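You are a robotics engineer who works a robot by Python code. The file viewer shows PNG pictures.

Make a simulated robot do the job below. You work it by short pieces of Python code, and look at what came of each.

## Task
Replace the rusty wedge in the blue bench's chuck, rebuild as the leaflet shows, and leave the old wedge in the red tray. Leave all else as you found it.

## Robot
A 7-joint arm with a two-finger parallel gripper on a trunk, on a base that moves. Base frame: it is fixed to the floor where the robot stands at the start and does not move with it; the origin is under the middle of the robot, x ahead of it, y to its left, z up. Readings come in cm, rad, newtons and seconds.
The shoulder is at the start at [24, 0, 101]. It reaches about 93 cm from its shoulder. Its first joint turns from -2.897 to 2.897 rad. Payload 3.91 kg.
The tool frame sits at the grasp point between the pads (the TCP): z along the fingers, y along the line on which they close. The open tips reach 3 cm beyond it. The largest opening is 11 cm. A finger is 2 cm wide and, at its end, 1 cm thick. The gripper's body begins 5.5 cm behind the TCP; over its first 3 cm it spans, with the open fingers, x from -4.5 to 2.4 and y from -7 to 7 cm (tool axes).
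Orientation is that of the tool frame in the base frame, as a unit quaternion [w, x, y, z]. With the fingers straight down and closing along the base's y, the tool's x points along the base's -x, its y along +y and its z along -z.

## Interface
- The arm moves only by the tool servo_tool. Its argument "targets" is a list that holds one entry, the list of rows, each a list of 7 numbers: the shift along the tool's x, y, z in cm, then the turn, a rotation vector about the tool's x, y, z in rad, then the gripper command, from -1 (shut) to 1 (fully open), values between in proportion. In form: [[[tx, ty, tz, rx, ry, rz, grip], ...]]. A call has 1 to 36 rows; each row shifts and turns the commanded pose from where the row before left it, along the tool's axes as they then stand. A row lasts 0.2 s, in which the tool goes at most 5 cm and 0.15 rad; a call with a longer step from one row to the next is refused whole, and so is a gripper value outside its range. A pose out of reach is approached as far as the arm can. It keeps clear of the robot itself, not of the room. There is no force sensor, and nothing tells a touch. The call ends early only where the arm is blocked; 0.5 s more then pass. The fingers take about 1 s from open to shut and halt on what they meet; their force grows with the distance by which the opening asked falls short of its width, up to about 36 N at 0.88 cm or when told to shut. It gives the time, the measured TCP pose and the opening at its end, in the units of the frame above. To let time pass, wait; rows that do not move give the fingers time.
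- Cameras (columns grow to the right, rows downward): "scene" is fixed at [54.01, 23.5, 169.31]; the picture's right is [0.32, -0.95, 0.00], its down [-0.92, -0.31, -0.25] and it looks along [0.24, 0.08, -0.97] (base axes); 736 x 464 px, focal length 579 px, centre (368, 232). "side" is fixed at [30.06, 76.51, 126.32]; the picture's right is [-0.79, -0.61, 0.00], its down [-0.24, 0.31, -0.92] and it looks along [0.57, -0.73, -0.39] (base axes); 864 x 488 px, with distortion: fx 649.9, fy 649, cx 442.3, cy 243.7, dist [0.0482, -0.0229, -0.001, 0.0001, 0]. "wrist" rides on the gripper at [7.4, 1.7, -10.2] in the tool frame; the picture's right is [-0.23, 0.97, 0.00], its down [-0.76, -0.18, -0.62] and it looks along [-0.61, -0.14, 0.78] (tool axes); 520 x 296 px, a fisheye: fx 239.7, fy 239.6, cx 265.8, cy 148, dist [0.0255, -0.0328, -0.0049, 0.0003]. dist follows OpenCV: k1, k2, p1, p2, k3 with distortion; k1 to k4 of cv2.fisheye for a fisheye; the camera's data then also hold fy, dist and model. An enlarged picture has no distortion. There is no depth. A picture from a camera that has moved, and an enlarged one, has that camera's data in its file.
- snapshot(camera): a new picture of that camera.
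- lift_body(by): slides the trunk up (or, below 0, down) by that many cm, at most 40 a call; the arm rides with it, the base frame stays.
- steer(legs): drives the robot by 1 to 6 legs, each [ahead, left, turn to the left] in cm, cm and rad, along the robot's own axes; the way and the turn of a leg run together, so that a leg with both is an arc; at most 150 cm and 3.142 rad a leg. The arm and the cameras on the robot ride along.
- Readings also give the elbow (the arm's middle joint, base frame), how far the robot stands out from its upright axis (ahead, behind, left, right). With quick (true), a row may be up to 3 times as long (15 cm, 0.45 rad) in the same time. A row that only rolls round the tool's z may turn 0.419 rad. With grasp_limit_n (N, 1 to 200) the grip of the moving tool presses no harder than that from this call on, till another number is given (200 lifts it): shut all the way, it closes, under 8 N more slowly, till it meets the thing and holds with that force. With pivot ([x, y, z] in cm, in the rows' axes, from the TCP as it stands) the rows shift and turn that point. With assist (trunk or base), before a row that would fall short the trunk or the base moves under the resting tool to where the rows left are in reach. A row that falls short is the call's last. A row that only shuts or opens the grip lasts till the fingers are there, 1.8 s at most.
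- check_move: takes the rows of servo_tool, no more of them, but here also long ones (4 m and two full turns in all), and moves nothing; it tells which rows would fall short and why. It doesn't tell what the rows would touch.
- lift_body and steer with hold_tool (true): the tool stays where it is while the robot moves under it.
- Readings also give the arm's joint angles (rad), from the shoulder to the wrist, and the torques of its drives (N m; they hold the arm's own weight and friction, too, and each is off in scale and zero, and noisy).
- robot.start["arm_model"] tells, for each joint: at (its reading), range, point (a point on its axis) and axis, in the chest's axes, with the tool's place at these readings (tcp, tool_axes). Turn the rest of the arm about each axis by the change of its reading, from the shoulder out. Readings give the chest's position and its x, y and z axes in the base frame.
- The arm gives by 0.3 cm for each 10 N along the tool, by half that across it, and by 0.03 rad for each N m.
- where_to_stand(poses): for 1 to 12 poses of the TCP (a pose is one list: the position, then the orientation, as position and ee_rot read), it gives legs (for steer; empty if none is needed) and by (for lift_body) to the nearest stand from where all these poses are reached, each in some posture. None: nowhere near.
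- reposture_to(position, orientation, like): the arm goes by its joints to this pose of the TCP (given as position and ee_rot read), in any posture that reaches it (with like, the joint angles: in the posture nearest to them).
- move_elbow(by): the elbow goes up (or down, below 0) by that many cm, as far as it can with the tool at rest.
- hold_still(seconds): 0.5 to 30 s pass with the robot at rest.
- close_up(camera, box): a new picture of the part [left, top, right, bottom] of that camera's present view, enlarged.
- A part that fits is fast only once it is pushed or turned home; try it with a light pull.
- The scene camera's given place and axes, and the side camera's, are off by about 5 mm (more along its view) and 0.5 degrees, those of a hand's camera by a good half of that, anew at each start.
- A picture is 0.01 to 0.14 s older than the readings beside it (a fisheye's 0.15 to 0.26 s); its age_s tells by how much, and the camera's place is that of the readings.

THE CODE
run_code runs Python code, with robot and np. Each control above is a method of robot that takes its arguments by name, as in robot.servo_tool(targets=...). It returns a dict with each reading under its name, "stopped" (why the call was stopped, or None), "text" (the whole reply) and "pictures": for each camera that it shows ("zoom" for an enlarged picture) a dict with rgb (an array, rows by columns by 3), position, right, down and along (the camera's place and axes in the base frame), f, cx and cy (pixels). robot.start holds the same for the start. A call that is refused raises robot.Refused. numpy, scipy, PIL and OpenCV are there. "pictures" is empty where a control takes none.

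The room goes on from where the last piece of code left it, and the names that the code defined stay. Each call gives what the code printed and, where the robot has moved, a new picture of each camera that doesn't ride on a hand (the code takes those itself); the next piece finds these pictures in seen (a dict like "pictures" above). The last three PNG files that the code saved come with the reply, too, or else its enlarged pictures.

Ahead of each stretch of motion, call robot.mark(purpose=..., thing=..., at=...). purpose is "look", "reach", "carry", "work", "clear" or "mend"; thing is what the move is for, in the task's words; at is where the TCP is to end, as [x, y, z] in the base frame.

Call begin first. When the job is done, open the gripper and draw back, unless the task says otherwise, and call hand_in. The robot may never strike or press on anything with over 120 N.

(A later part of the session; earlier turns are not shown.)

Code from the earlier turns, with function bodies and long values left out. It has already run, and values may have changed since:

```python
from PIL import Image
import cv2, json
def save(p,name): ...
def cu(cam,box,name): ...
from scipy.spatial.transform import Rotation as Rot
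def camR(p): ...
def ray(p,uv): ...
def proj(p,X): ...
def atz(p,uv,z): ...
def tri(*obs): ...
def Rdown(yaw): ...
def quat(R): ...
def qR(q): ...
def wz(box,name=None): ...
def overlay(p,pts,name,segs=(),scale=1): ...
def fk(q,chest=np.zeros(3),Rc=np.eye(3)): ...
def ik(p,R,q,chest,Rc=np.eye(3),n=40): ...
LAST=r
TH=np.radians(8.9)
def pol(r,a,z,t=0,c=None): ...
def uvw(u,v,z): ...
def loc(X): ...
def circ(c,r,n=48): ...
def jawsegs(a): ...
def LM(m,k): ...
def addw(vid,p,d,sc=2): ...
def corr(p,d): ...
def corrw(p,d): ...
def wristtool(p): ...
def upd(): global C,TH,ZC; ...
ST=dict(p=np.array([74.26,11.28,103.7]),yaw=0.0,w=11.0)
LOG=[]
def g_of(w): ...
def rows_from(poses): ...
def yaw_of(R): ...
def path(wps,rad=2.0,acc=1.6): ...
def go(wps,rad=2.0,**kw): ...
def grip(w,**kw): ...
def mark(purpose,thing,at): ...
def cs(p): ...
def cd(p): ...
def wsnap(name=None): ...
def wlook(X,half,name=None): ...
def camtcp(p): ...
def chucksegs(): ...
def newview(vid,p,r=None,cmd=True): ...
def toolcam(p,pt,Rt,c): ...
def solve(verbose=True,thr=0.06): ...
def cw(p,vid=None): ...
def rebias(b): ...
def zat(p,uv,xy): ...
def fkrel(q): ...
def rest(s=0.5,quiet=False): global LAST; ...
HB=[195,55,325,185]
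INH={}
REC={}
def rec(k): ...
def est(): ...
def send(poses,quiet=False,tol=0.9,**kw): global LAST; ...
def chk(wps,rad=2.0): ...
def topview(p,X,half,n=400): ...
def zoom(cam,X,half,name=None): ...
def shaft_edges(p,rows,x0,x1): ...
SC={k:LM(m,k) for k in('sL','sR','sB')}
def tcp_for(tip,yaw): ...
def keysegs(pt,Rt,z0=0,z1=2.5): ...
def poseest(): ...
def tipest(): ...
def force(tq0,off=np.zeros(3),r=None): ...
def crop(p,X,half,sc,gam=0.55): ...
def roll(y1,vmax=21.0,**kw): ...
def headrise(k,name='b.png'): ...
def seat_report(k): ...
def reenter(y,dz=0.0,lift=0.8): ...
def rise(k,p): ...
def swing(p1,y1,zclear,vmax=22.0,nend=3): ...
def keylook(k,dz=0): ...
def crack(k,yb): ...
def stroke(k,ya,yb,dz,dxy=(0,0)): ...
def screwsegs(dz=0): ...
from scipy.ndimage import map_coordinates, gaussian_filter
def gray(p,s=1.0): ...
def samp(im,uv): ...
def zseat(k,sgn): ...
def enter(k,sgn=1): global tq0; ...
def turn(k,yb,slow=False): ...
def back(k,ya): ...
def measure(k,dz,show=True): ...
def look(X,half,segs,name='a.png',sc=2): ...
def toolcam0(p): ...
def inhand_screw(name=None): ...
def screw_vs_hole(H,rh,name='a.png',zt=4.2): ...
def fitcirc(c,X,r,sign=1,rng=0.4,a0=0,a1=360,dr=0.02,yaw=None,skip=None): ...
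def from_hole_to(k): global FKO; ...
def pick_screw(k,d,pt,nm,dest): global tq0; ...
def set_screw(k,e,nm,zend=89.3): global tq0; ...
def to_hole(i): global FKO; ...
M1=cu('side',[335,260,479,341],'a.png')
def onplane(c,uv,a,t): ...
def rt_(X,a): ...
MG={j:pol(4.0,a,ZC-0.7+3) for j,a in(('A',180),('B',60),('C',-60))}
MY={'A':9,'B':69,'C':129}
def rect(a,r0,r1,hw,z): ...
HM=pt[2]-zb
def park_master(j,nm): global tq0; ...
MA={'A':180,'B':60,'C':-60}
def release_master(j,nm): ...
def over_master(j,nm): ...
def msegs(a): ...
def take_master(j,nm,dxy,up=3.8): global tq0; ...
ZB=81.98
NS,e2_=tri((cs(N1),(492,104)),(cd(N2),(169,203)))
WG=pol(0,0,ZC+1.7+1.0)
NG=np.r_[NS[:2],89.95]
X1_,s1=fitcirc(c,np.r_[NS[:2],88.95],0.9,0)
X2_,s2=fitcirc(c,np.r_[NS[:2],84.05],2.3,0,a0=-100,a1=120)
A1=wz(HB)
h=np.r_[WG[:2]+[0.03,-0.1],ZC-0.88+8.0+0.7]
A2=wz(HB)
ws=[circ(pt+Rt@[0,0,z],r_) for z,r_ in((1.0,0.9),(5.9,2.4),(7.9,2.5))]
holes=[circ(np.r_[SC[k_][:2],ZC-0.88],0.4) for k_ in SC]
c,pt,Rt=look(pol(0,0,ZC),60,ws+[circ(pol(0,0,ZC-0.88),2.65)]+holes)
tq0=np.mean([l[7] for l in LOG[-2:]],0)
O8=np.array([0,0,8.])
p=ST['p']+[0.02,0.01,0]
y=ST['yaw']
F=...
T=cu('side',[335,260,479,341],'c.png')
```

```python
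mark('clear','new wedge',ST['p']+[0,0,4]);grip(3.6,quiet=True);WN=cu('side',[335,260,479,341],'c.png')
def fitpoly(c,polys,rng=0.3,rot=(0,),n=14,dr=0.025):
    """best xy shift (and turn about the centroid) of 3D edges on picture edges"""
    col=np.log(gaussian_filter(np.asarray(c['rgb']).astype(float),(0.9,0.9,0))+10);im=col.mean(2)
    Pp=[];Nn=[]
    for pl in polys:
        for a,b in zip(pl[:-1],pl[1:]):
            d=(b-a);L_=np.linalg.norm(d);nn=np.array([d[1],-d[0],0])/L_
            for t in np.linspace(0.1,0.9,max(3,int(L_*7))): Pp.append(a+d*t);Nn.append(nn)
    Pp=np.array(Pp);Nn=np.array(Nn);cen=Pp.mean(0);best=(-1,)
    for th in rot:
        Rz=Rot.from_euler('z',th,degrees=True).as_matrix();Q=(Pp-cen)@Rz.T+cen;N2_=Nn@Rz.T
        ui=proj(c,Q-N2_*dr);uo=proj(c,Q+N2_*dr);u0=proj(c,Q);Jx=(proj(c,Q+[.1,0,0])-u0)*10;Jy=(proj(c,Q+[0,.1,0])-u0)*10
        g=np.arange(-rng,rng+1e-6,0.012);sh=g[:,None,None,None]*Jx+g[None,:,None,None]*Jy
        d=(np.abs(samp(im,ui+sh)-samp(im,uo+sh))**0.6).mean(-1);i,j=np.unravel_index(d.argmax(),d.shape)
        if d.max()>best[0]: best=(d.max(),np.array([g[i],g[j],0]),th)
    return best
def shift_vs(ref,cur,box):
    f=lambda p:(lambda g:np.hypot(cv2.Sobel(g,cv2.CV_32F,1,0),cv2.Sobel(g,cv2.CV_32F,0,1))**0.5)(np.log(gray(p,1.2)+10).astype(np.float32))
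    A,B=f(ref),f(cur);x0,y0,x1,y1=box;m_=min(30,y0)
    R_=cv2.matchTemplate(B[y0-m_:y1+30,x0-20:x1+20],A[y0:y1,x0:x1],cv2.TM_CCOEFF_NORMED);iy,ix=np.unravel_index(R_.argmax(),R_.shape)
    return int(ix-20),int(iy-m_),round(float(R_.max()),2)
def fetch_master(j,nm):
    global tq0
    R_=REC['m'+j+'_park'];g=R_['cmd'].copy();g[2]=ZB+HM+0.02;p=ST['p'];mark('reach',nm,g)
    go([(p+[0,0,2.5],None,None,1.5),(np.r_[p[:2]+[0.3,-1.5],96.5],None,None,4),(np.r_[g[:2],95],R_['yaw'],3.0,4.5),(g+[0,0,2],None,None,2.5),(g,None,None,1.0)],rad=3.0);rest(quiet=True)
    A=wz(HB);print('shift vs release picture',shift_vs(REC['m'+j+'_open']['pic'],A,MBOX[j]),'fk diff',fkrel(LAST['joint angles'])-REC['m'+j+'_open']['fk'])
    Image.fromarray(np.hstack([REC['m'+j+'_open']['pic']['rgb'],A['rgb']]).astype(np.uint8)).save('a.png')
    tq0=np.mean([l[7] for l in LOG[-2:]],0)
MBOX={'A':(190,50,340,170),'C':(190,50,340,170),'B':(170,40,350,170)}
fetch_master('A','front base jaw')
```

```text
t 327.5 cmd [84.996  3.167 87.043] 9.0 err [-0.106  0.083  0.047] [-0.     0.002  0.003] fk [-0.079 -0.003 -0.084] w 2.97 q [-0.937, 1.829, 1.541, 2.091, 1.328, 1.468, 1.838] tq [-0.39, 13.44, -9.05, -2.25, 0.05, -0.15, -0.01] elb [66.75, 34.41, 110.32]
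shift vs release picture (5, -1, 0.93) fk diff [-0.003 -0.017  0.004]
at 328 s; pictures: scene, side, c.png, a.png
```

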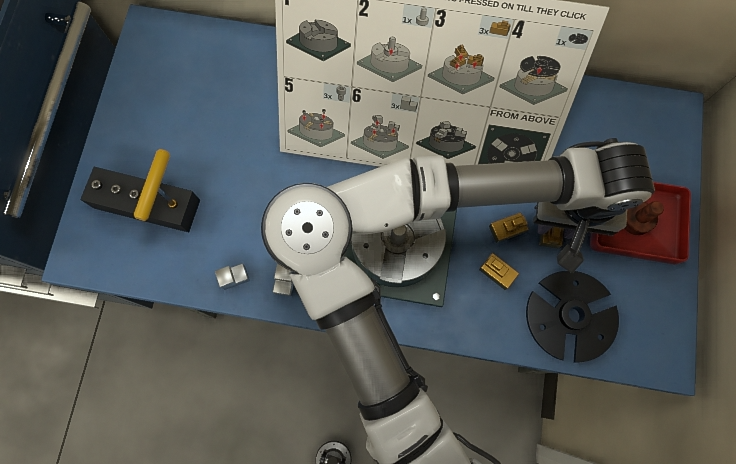

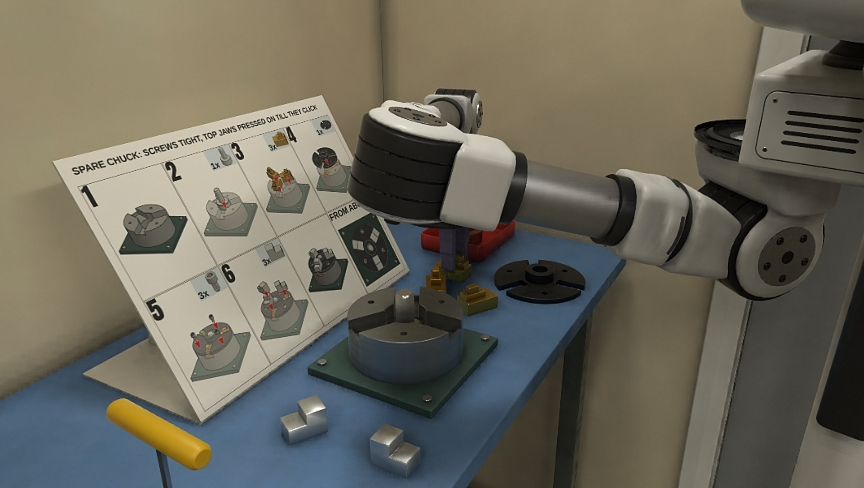

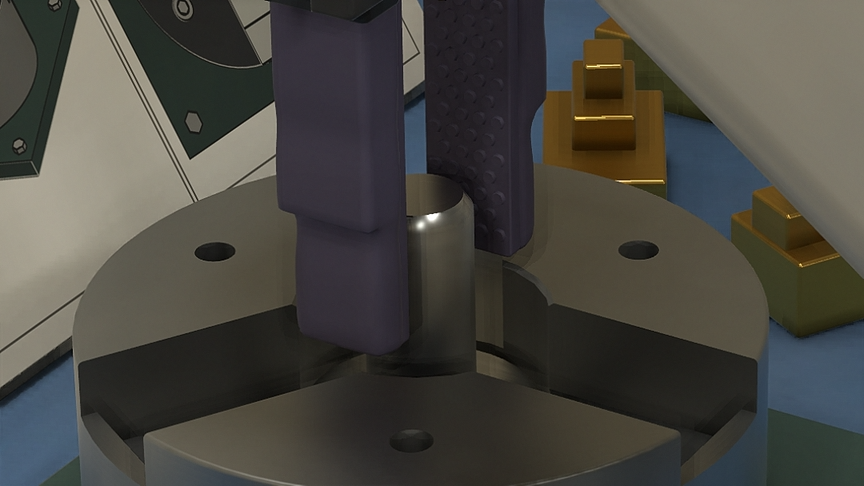

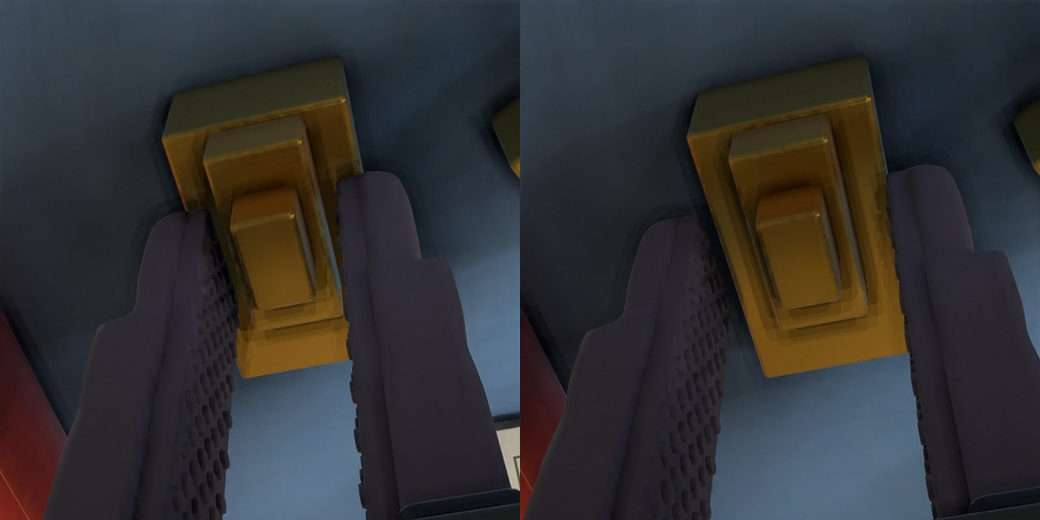

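```python
def chuck_offset(c,z,r_=0.4):
    """where the threaded holes are seen, against the model"""
    out=[]
    for k_ in SC:
        X=np.r_[SC[k_][:2],z];uv=proj(c,X)[0];H_,W_=np.asarray(c['rgb']).shape[:2]
        if not(25<uv[0]<W_-25 and 25<uv[1]<H_-25): continue
        Y,s=fitcirc(c,X,r_,-1,0.25);print('  ',k_,(Y-X)[:2],round(s,2))
        if s>0.3: out.append(Y-X)
    return np.mean(out,0) if out else np.zeros(3)
def master_model(j,pt,Rt):
    """the held jaw's outlines, as they sat in the hand when taken out"""
    sg=1 if j!='B' else -1
    def rc(r0,r1,hw,z): return np.array([pt+Rt@np.array([sg*(r-4.0),t,2.3-z]) for r,t in[(r0,-hw),(r0,hw),(r1,hw),(r1,-hw),(r0,-hw)]])
    return [rc(3.96,5.47,0.5,0.9),rc(2.98,6.2,0.75,-0.03),rc(1.33,6.32,1.48,-0.91),rc(1.33,6.32,1.48,-2.75)]
def carry_master(j,nm):
    grip(0);print(force(tq0,np.array([0,0,2.6])))
    if not 1.3<LAST['gripper_width']<1.7: raise RuntimeError('bad grip')
    mark('carry',nm,MG[j]);p=ST['p'];h=pol(4.2,MA[j],94.15)+[0.03,-0.06,0]
    go([(p+[0,0,1.5],None,None,0.9),(np.r_[p[:2]+[-0.3,1],98.2],None,None,4),(np.r_[h[:2],98.2],MY[j],None,4),(h,None,None,1.3)],rad=1.7);rest()
def check_master(j):
    A=wz(HB);sv=shift_vs(INH['m'+j],A,MBOX[j]);pt,Rt=poseest()
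    ms=master_model(j,pt,Rt);slot=[rect(MA[j],2.1,6.5,1.58,-0.88)]
    c,pt,Rt=look(pol(2.5,MA[j],ZC),75,ms+slot+[circ(np.r_[SC[k_][:2],ZC-0.88],0.4) for k_ in SC])
    off=chuck_offset(c,ZC-0.88)
    b=fitpoly(c,ms[:2],0.25);print('in-hand px shift',sv,'jaw fit',Rt.T@b[1],round(b[0],2),'chuck off',off)
    cen=pt+Rt@[0,0,4.]+b[1]-off;e=rt_(cen,MA[j]);print('jaw r,t',e[:2],'yaw err',np.degrees(Rot.from_matrix(Rt@Rdown(np.radians(MY[j])).T).as_rotvec()))
    T=zoom('side',pol(3,MA[j],ZC+0.5),50);overlay(cd(T),[],'b.png',[m_+b[1] for m_ in ms]+slot)
    return cen
carry_master('A','front base jaw');cen=check_master('A')
```

```text
t 328.7 cmd [84.996  3.167 87.043] 9.0 err [-0.086  0.083  0.057] [-0.002  0.004  0.007] fk [-0.059 -0.04  -0.013] w 1.5 q [-0.937, 1.829, 1.539, 2.091, 1.328, 1.468, 1.838] tq [-0.61, 13.72, -9.27, -2.09, -0.05, -0.09, 0.0] elb [66.75, 34.41, 110.32]
[ 0.268  0.05  -0.295 -0.005]
t 332.1 cmd [71.248 24.922 94.15 ] 9.0 err [ 0.022  0.158 -0.02 ] [-0.002  0.004  0.007] fk [-0.044  0.125  0.036] w 1.49 q [-1.74, 1.749, 1.208, 2.327, 1.187, 1.705, 2.337] tq [-0.44, 12.47, -8.96, -3.15, 0.01, -0.13, -0.02] elb [41.13, 43.75, 108.4]
rest t 332.6 err [0.022 0.138 0.01 ] [-0.002  0.004  0.007] w 1.49 q [-1.74, 1.749, 1.206, 2.327, 1.185, 1.705, 2.337] tq [-0.69, 12.75, -8.92, -3.53, 0.0, -0.09, 0.02]
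   sL [ 0.055 -0.02 ] 0.56
   sR [ 0.065 -0.055] 0.46
   sB [ 0.08 -0.28] 0.1
in-hand px shift (-1, 2, 0.79) jaw fit [-0.184  0.069 -0.001] 0.4 chuck off [ 0.06  -0.037  0.   ]
jaw r,t [ 4.082 -0.147] yaw err [-0.146  0.168  0.346]
at 333 s; pictures: scene, side, a.png, b.png
```

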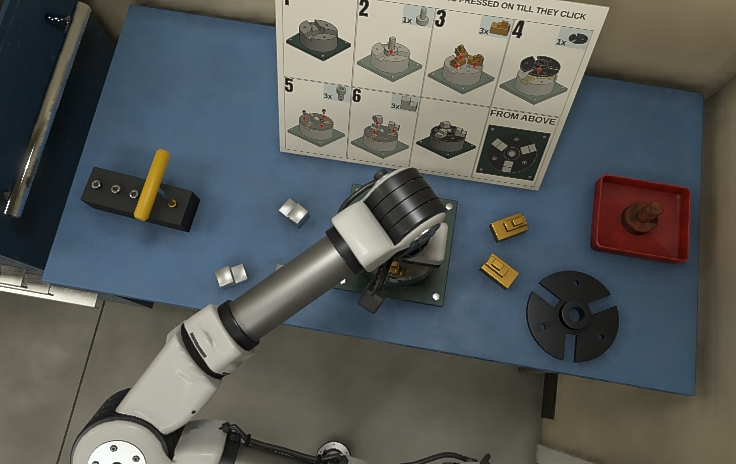

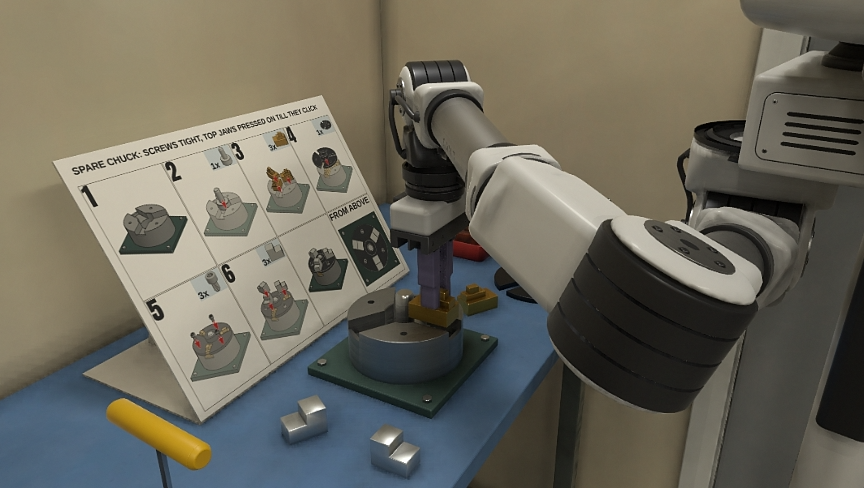

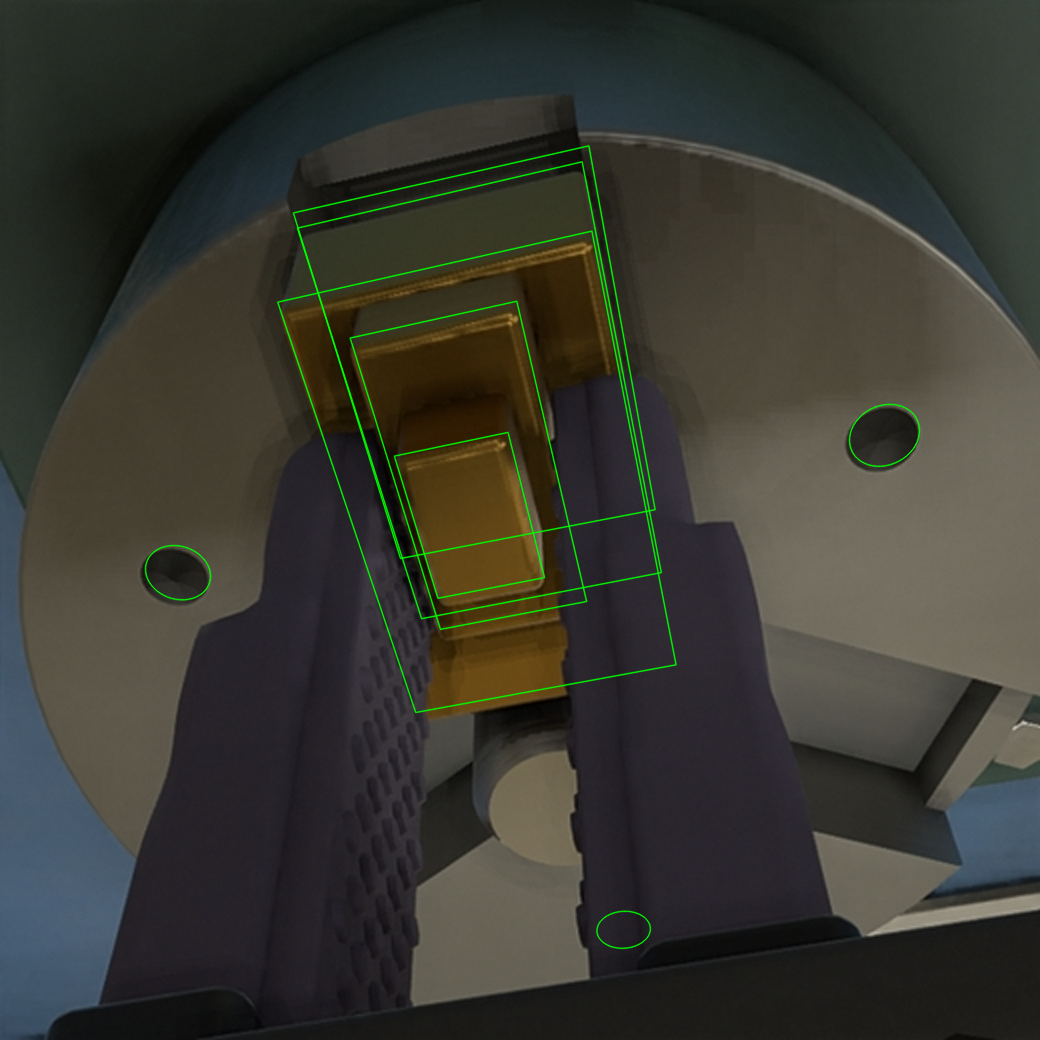

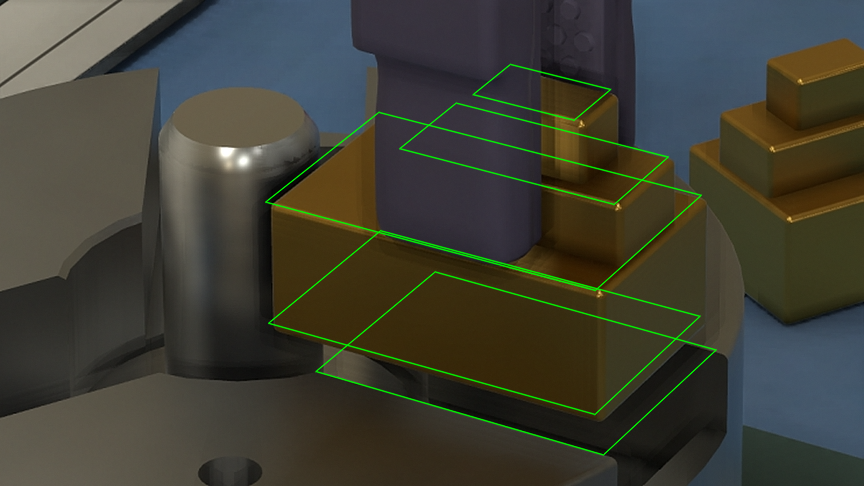

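```python
def radial(j,dr,dt):
    a=np.radians(MA[j])+TH;return np.array([dr*np.cos(a)-dt*np.sin(a),dr*np.sin(a)+dt*np.cos(a),0])
def insert_master(j,dr,dt,dyaw=0):
    global tq0
    tq0=np.mean([l[7] for l in LOG[-2:]],0);O=np.array([0,0,5.])
    p=ST['p']+radial(j,dr,dt);y=ST['yaw']+dyaw;z0=p[2]
    send([(np.r_[p[:2],z],y,0) for z in(z0-0.05,z0-0.3,93.6,93.3)],quiet=True);F=force(tq0,O);print(F)
    if F[2]>5: raise RuntimeError('jaw not entering')
    send([(np.r_[p[:2],z],y,0) for z in(92.9,92.5,92.15,91.9,91.72)],quiet=True);F=force(tq0,O);pt,Rt=poseest();print(F,rt_(pt,MA[j]),pt[2])
    return F
F=insert_master('A',-0.2,0.08,-0.2)
rest(quiet=True);A=wz(HB);Image.fromarray(np.hstack([REC['mA_seat']['pic']['rgb'],A['rgb']]).astype(np.uint8)).save('a.png')
T=cu('side',[335,260,479,341],'b.png')
```

```text
[-0.027 -0.154  0.843  0.011]
[ 0.195  0.733 -0.493  0.058] [3.966 0.043 2.209] 91.72710554593505
at 336 s; pictures: scene, side, a.png, b.png
```

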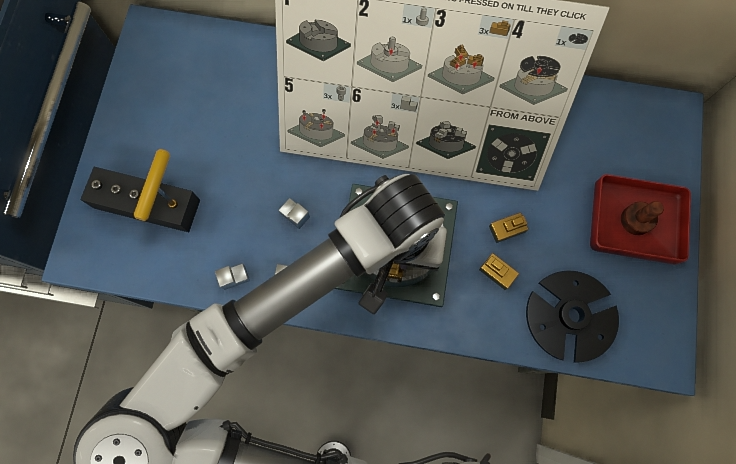

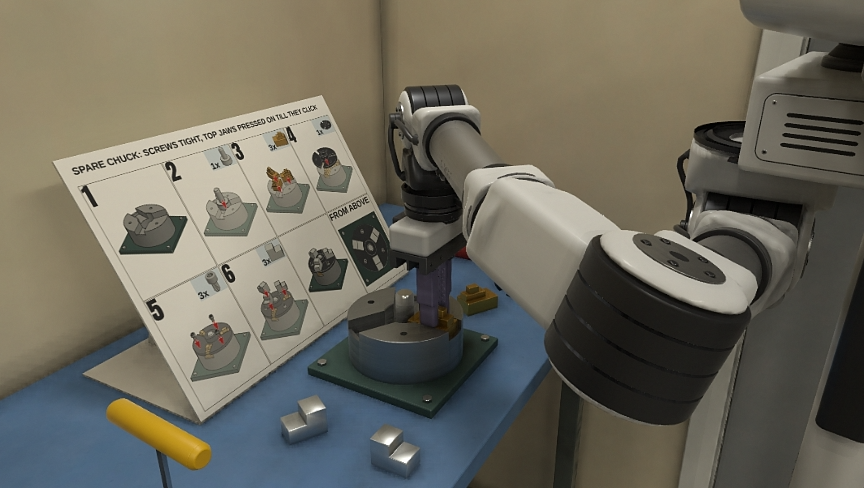

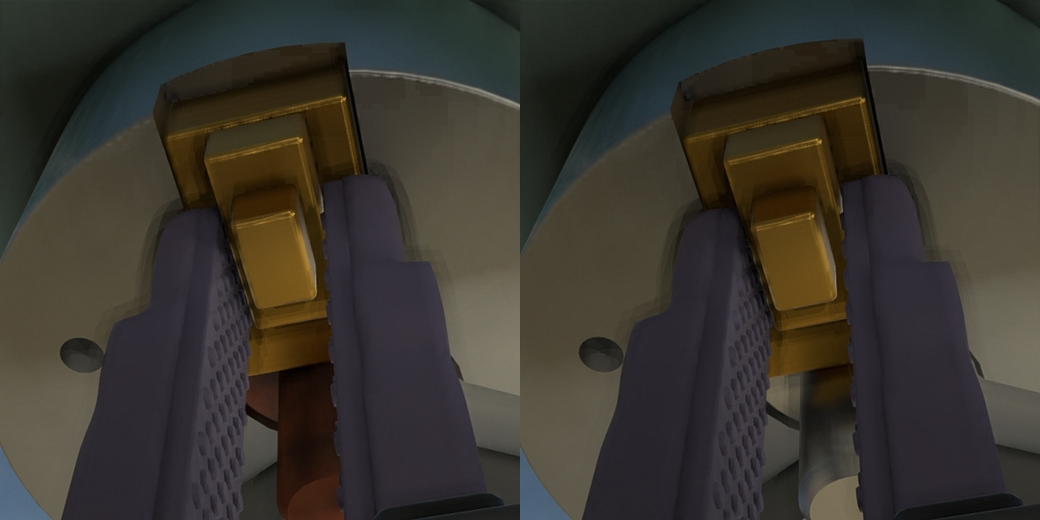

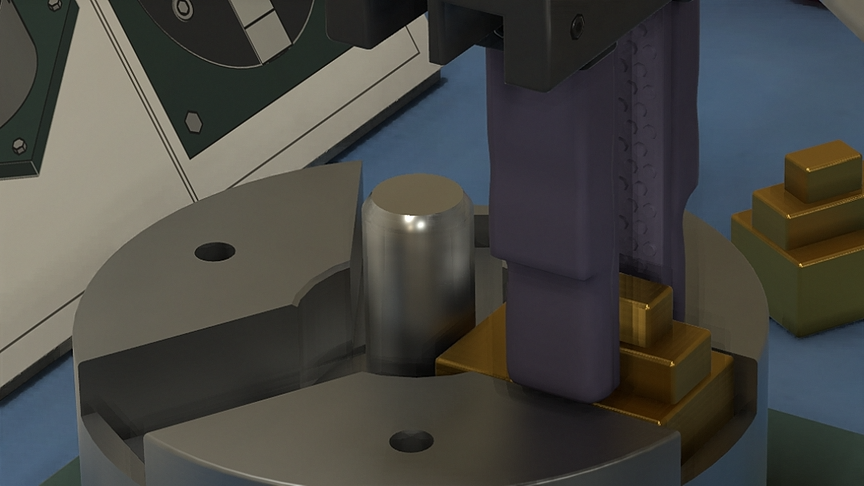

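```python
def finish_master(j,nm,dr=0,dt=0,dz=0.12):
    send([(ST['p']+radial(j,dr,dt)-[0,0,dz],ST['yaw'],0)],quiet=True);print(force(tq0,np.array([0,0,5.])))
    mark('clear',nm,ST['p']+[0,0,5]);grip(3.0,quiet=True);cu('side',[335,260,479,341],'c.png')
finish_master('A','front base jaw',0.05)
fetch_master('B','back-left base jaw')
```

```text
[ 0.564  0.159  3.136 -0.006]
t 340.1 cmd [76.385  9.601 87.043] 69.0 err [ 0.095  0.089 -0.073] [ 0.     0.    -0.003] fk [-0.02   0.119 -0.056] w 3.02 q [-1.255, 1.812, 1.454, 2.377, 1.321, 1.478, 0.817] tq [-1.13, 12.36, -8.39, -1.98, -0.01, -0.06, 0.03] elb [57.54, 40.53, 109.96]
shift vs release picture (-10, -8, 0.87) fk diff [-0.082  0.181 -0.06 ]
at 341 s; pictures: scene, side, c.png, a.png
```

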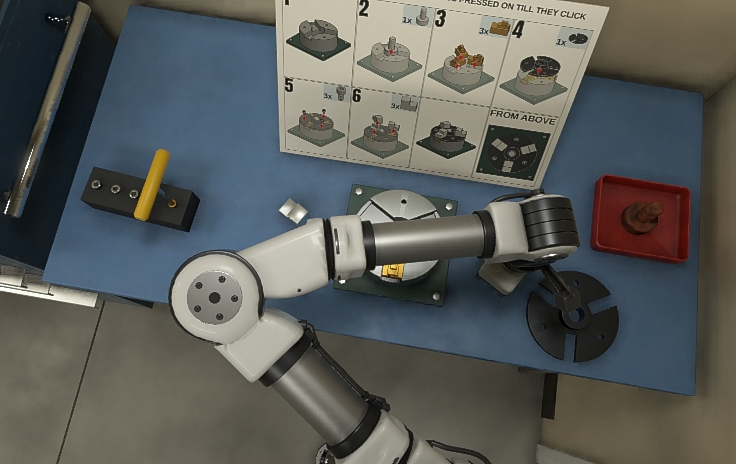

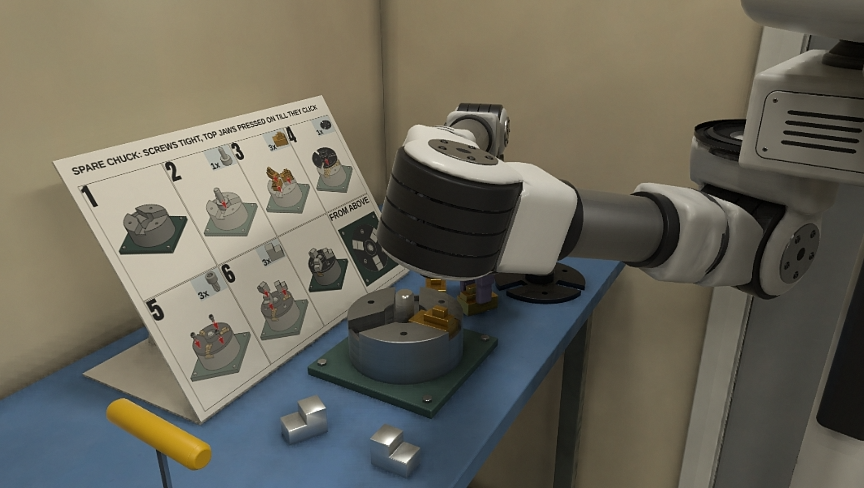

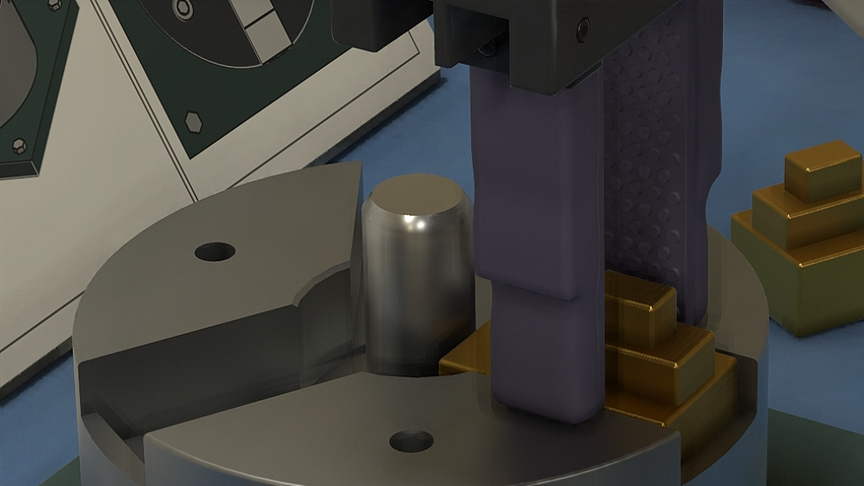

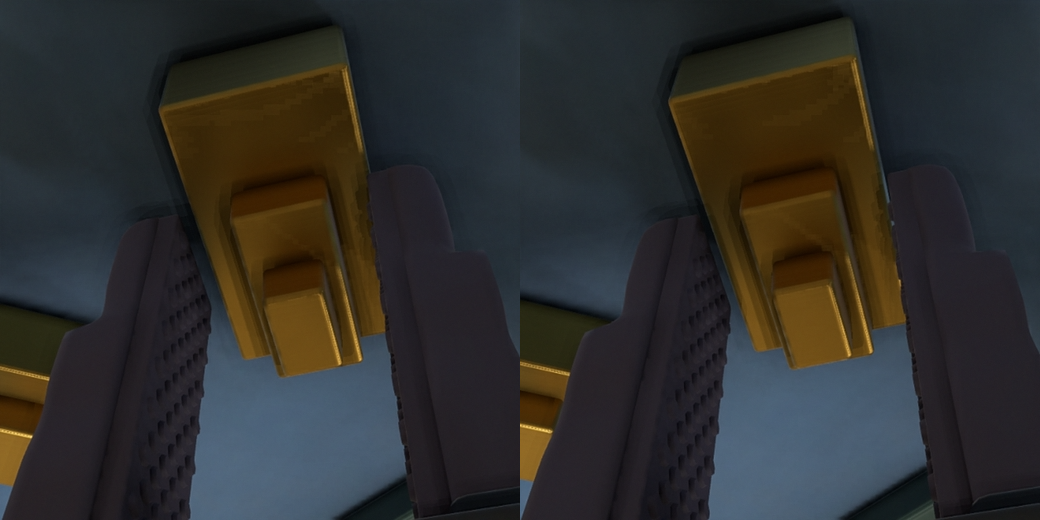

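```python
def check_master(j):
    A=wz(HB);sv=shift_vs(INH['m'+j],A,MBOX[j]);pt,Rt=poseest()
    # hand's place at the first grip, from the holes in that picture, plus the picture shift since
    dx=-sv[1]/57.0
    ms=[m_+Rt@[dx,0,0] for m_ in master_model(j,pt,Rt)];slot=[rect(MA[j],2.1,6.5,1.55,-0.88)]
    c,pt,Rt=look(pol(2.5,MA[j],ZC),75,ms+slot+[circ(np.r_[SC[k_][:2],ZC-0.88],0.4) for k_ in SC])
    off=chuck_offset(c,ZC-0.88,0.41)
    print('in-hand px shift',sv,'dx',dx,'chuck off',off)
    cen=pt+Rt@[dx,0,4.]-off;e=rt_(cen,MA[j]);print('jaw r,t',e[:2],'rot err',np.degrees(Rot.from_matrix(Rt@Rdown(np.radians(MY[j])).T).as_rotvec()))
    T=zoom('side',pol(3,MA[j],ZC+0.5),50);overlay(cd(T),[],'b.png',[m_-off for m_ in ms]+slot)
    return cen
carry_master('B','back-left base jaw');cen=check_master('B')
```

```text
t 341.3 cmd [76.385  9.601 87.043] 69.0 err [-0.015 -0.011 -0.013] [ 0.     0.    -0.003] fk [-0.091  0.157 -0.074] w 1.5 q [-1.257, 1.812, 1.454, 2.379, 1.321, 1.478, 0.819] tq [-0.62, 12.11, -7.95, -2.2, -0.06, -0.04, 0.03] elb [57.82, 40.62, 109.96]
[0.26  0.067 0.227 0.009]
t 344.3 cmd [76.903 29.499 94.15 ] 69.0 err [-0.133  0.121 -0.07 ] [ 0.     0.    -0.003] fk [-0.008  0.17   0.   ] w 1.5 q [-1.649, 1.752, 1.288, 2.11, 1.271, 1.714, 1.433] tq [-1.18, 13.95, -10.37, -2.35, -0.05, -0.14, -0.01] elb [44.15, 43.74, 108.51]
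rest t 344.8 err [-0.153  0.091 -0.02 ] [ 0.     0.    -0.003] w 1.5 q [-1.649, 1.752, 1.288, 2.112, 1.269, 1.714, 1.433] tq [-0.7, 14.43, -9.99, -2.66, -0.04, -0.07, 0.03]
   sL [ 0.03 -0.05] 0.5
   sB [ 0.04  -0.065] 0.67
in-hand px shift (-3, -7, 0.54) dx 0.12280701754385964 chuck off [ 0.035 -0.058  0.   ]
jaw r,t [4.141 0.125] rot err [ 0.105 -0.005 -0.197]
at 345 s; pictures: scene, side, a.png, b.png
```

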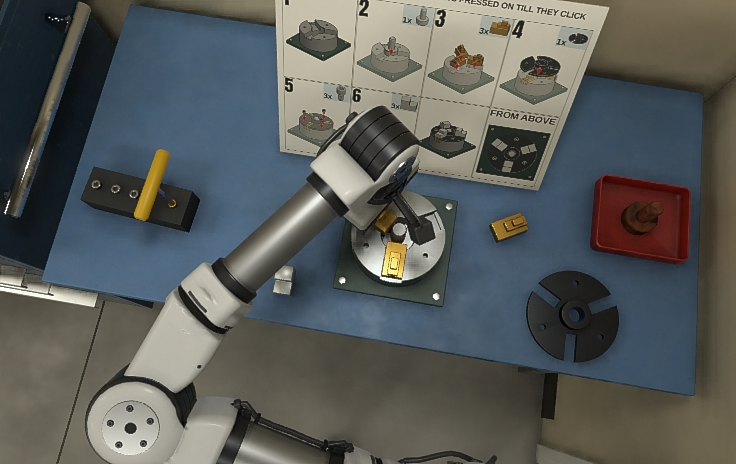

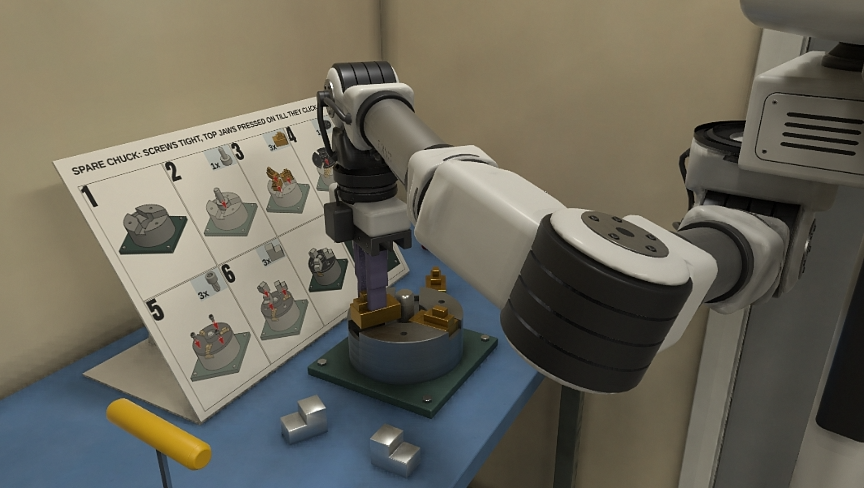

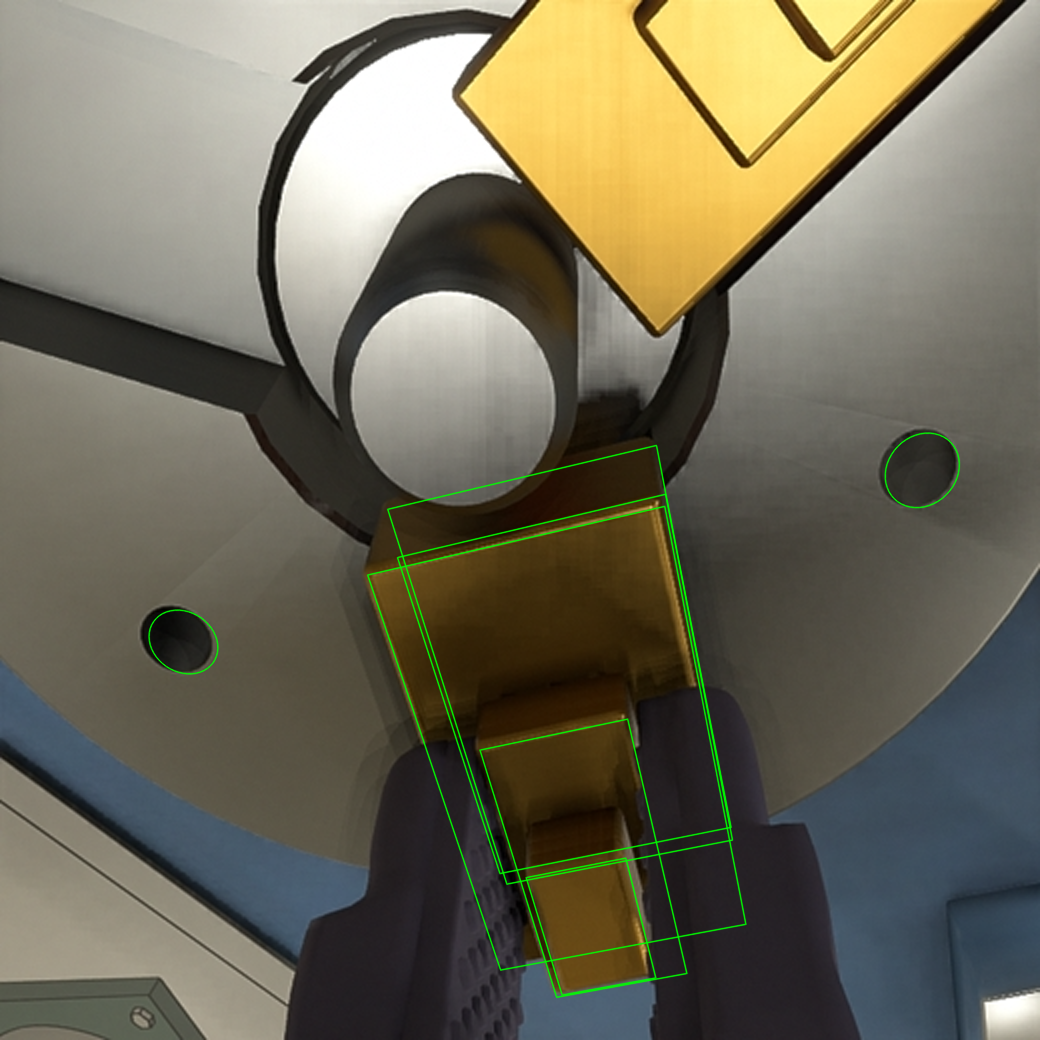

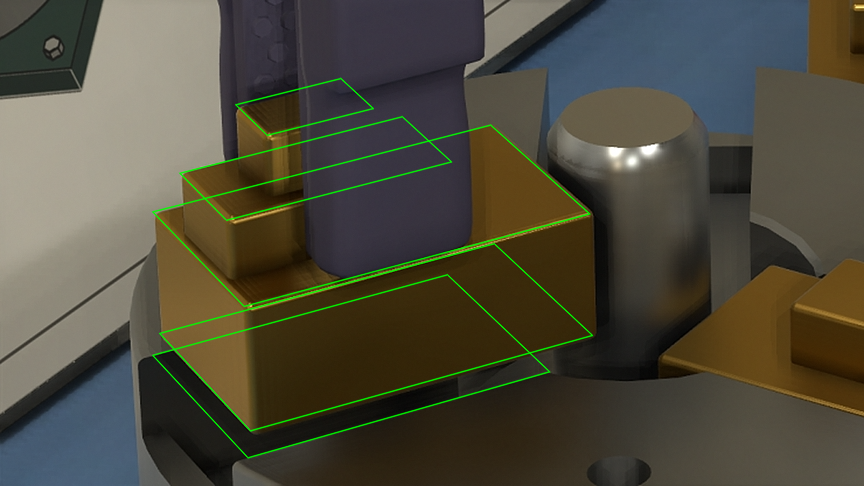

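```python
F=insert_master('B',-0.11,-0.11,0.1)
T=cu('side',[335,260,479,341],'b.png')
def cmp(a,b,name): Image.fromarray(np.vstack([a['rgb'],b['rgb']]).astype(np.uint8)).save(name)
print(shift_vs(M1,T,(105,340,200,430)))
```

```text
[-1.77   0.286  0.08   0.   ]
[-3.74   1.157  2.15  -0.085] [ 4.211 -0.108  2.319] 91.83729374817607
(-3, -2, 0.75)
at 347 s; pictures: scene, side, b.png
```

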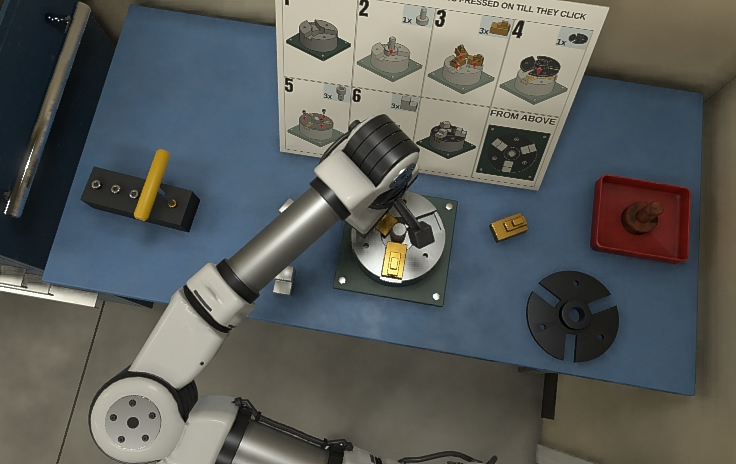

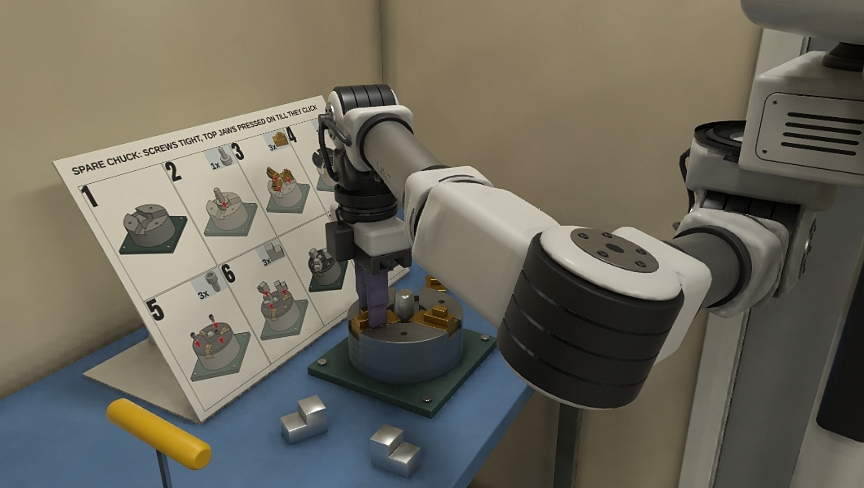

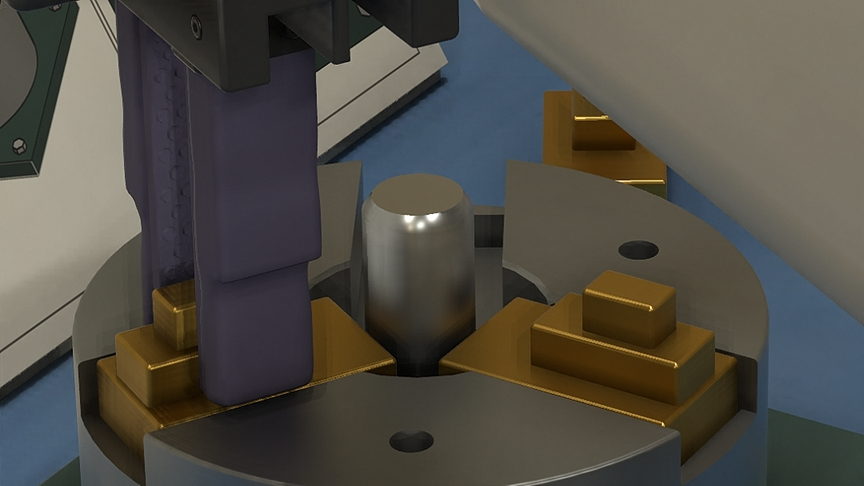

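```python
finish_master('B','back-left base jaw',-0.03,0.1,0.04)
fetch_master('C','back-right base jaw')
carry_master('C','back-right base jaw');cen=check_master('C')
```

```text
[ 0.046  0.382  3.581 -0.046]
t 351.7 cmd [83.456  9.707 87.043] 129.0 err [-0.156  0.133 -0.053] [ 0.001  0.006 -0.003] fk [-0.176  0.142  0.065] w 3.01 q [-1.131, 1.805, 1.508, 2.154, 1.337, 1.497, -0.127] tq [-1.05, 13.63, -9.45, -1.7, 0.04, -0.2, 0.07] elb [61.66, 38.66, 109.53]
shift vs release picture (-6, -22, 0.85) fk diff [-0.204  0.241  0.092]
t 353.0 cmd [83.456  9.707 87.043] 129.0 err [-0.156  0.133 -0.033] [-0.     0.004 -0.003] fk [-0.151  0.113  0.134] w 1.51 q [-1.131, 1.805, 1.506, 2.154, 1.337, 1.497, -0.127] tq [-0.82, 12.99, -9.08, -2.01, -0.04, -0.07, 0.06] elb [61.66, 38.66, 109.53]
[ 0.37  -0.189  0.557  0.012]
t 355.9 cmd [78.039 22.314 94.15 ] 129.0 err [ 0.021  0.136 -0.1  ] [ 0.001  0.006 -0.003] fk [-0.034  0.152  0.204] w 1.5 q [-1.51, 1.772, 1.271, 2.176, 1.23, 1.698, 0.175] tq [-0.87, 13.9, -10.12, -2.64, -0.05, -0.1, -0.02] elb [49.13, 43.38, 109.04]
rest t 356.4 err [ 0.011  0.126 -0.08 ] [ 0.001  0.006 -0.003] w 1.5 q [-1.508, 1.772, 1.271, 2.176, 1.229, 1.7, 0.173] tq [-0.69, 13.71, -9.64, -3.14, -0.01, -0.1, 0.01]
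   sL [0.24  0.275] 0.12
   sR [-0.01 -0.01] 0.33
   sB [-0.015 -0.04 ] 0.68
in-hand px shift (-5, -20, 0.75) dx 0.3508771929824561 chuck off [-0.013 -0.025  0.   ]
jaw r,t [4.468 0.012] rot err [ 0.023  0.308 -0.185]
at 356 s; pictures: scene, side, c.png, a.png, b.png
```

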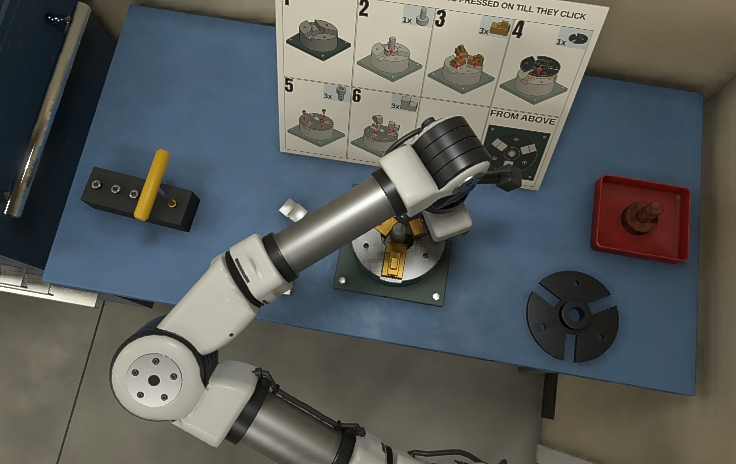

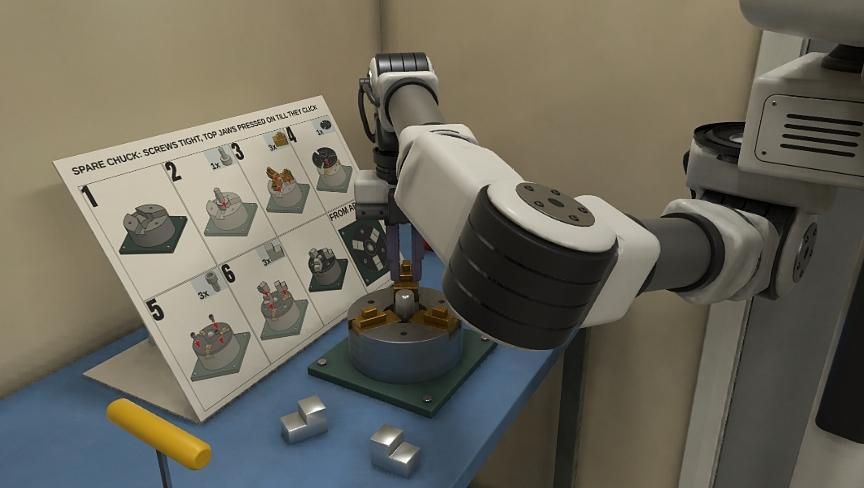

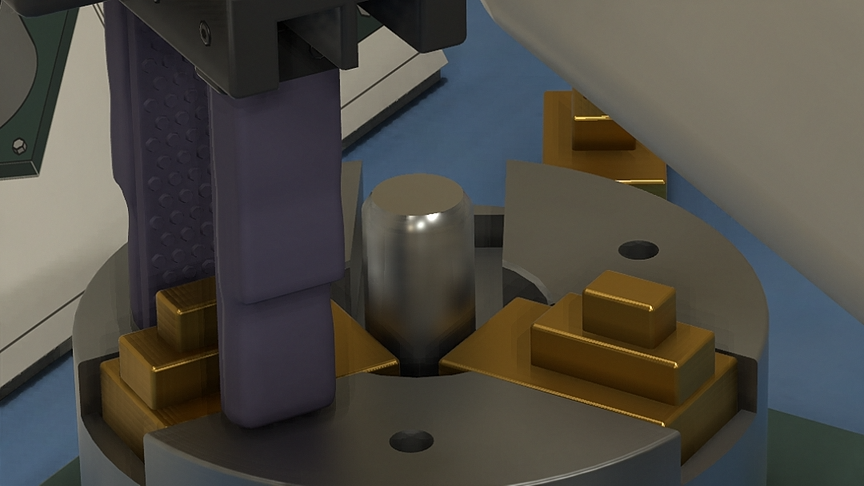

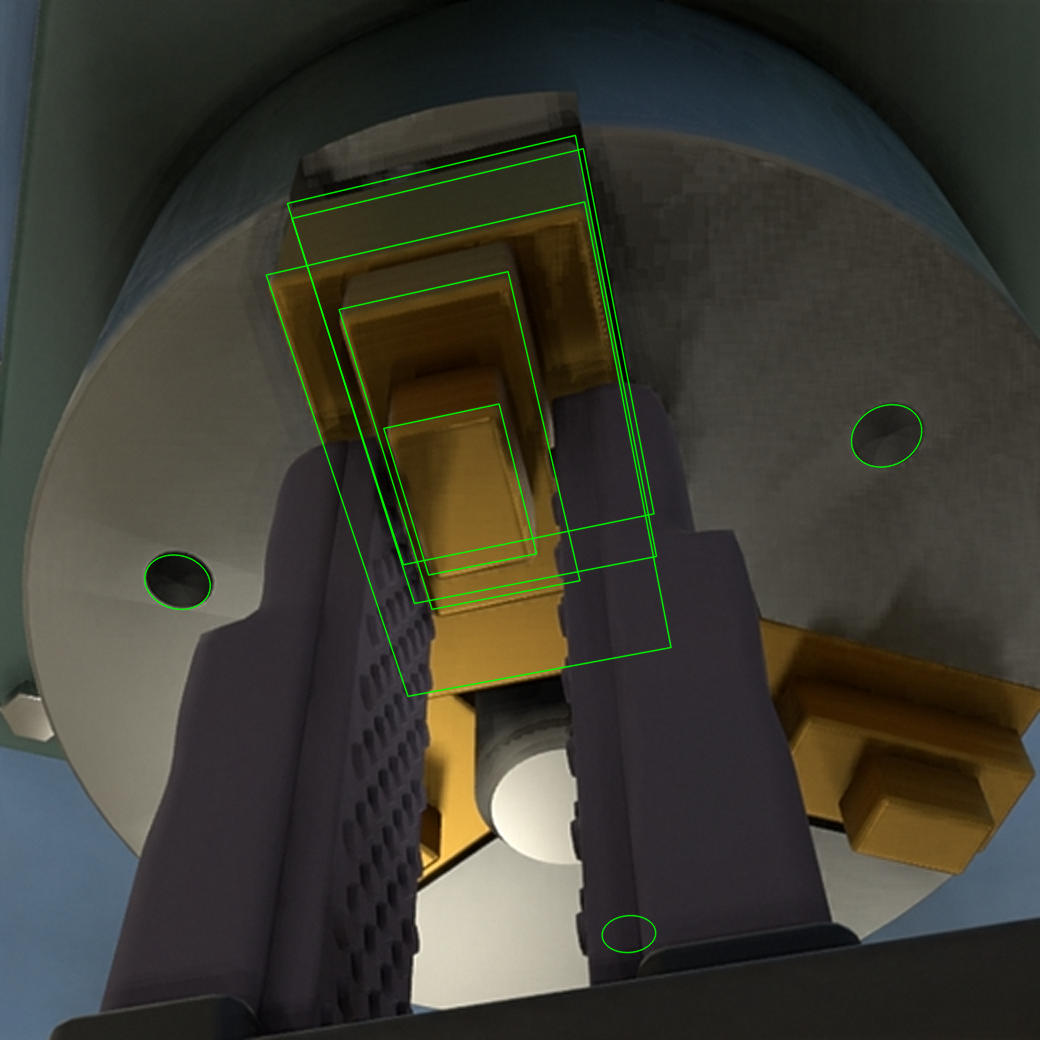

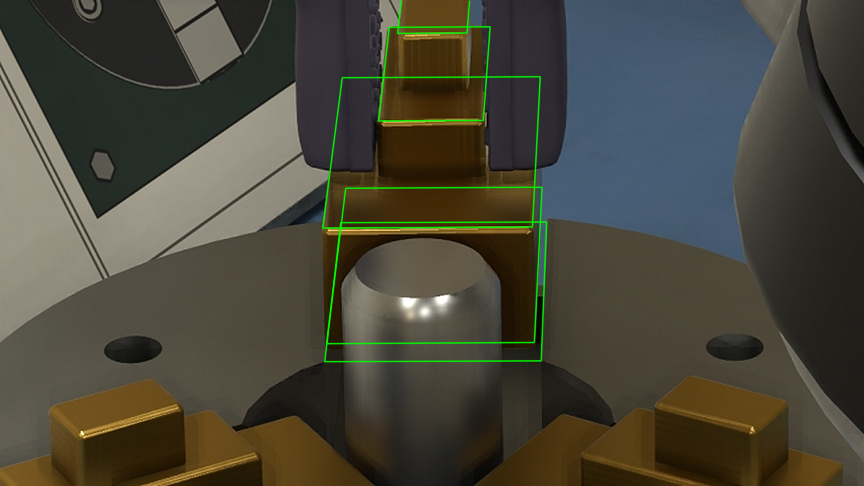

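```python
F=insert_master('C',-0.42,-0.01,0.15)
rest(quiet=True);A=wz(HB);Image.fromarray(np.hstack([REC['mC_seat']['pic']['rgb'],A['rgb']]).astype(np.uint8)).save('a.png')
print('slot shift',shift_vs(REC['mC_seat']['pic'],A,(40,30,130,200)),'hole shift',shift_vs(REC['mC_seat']['pic'],A,(45,330,105,385)),'jaw shift',shift_vs(REC['mC_seat']['pic'],A,(225,180,325,330)))
T=cu('side',[335,260,479,341],'b.png')
```

```text
[-0.387 -0.499 -0.526  0.032]
[ 0.197 -0.527  4.123  0.026] [3.72  0.025 2.343] 91.86113285868893
slot shift (-1, -22, 0.8) hole shift (-6, -17, 0.93) jaw shift (-4, -18, 0.73)
at 359 s; pictures: scene, side, a.png, b.png
```

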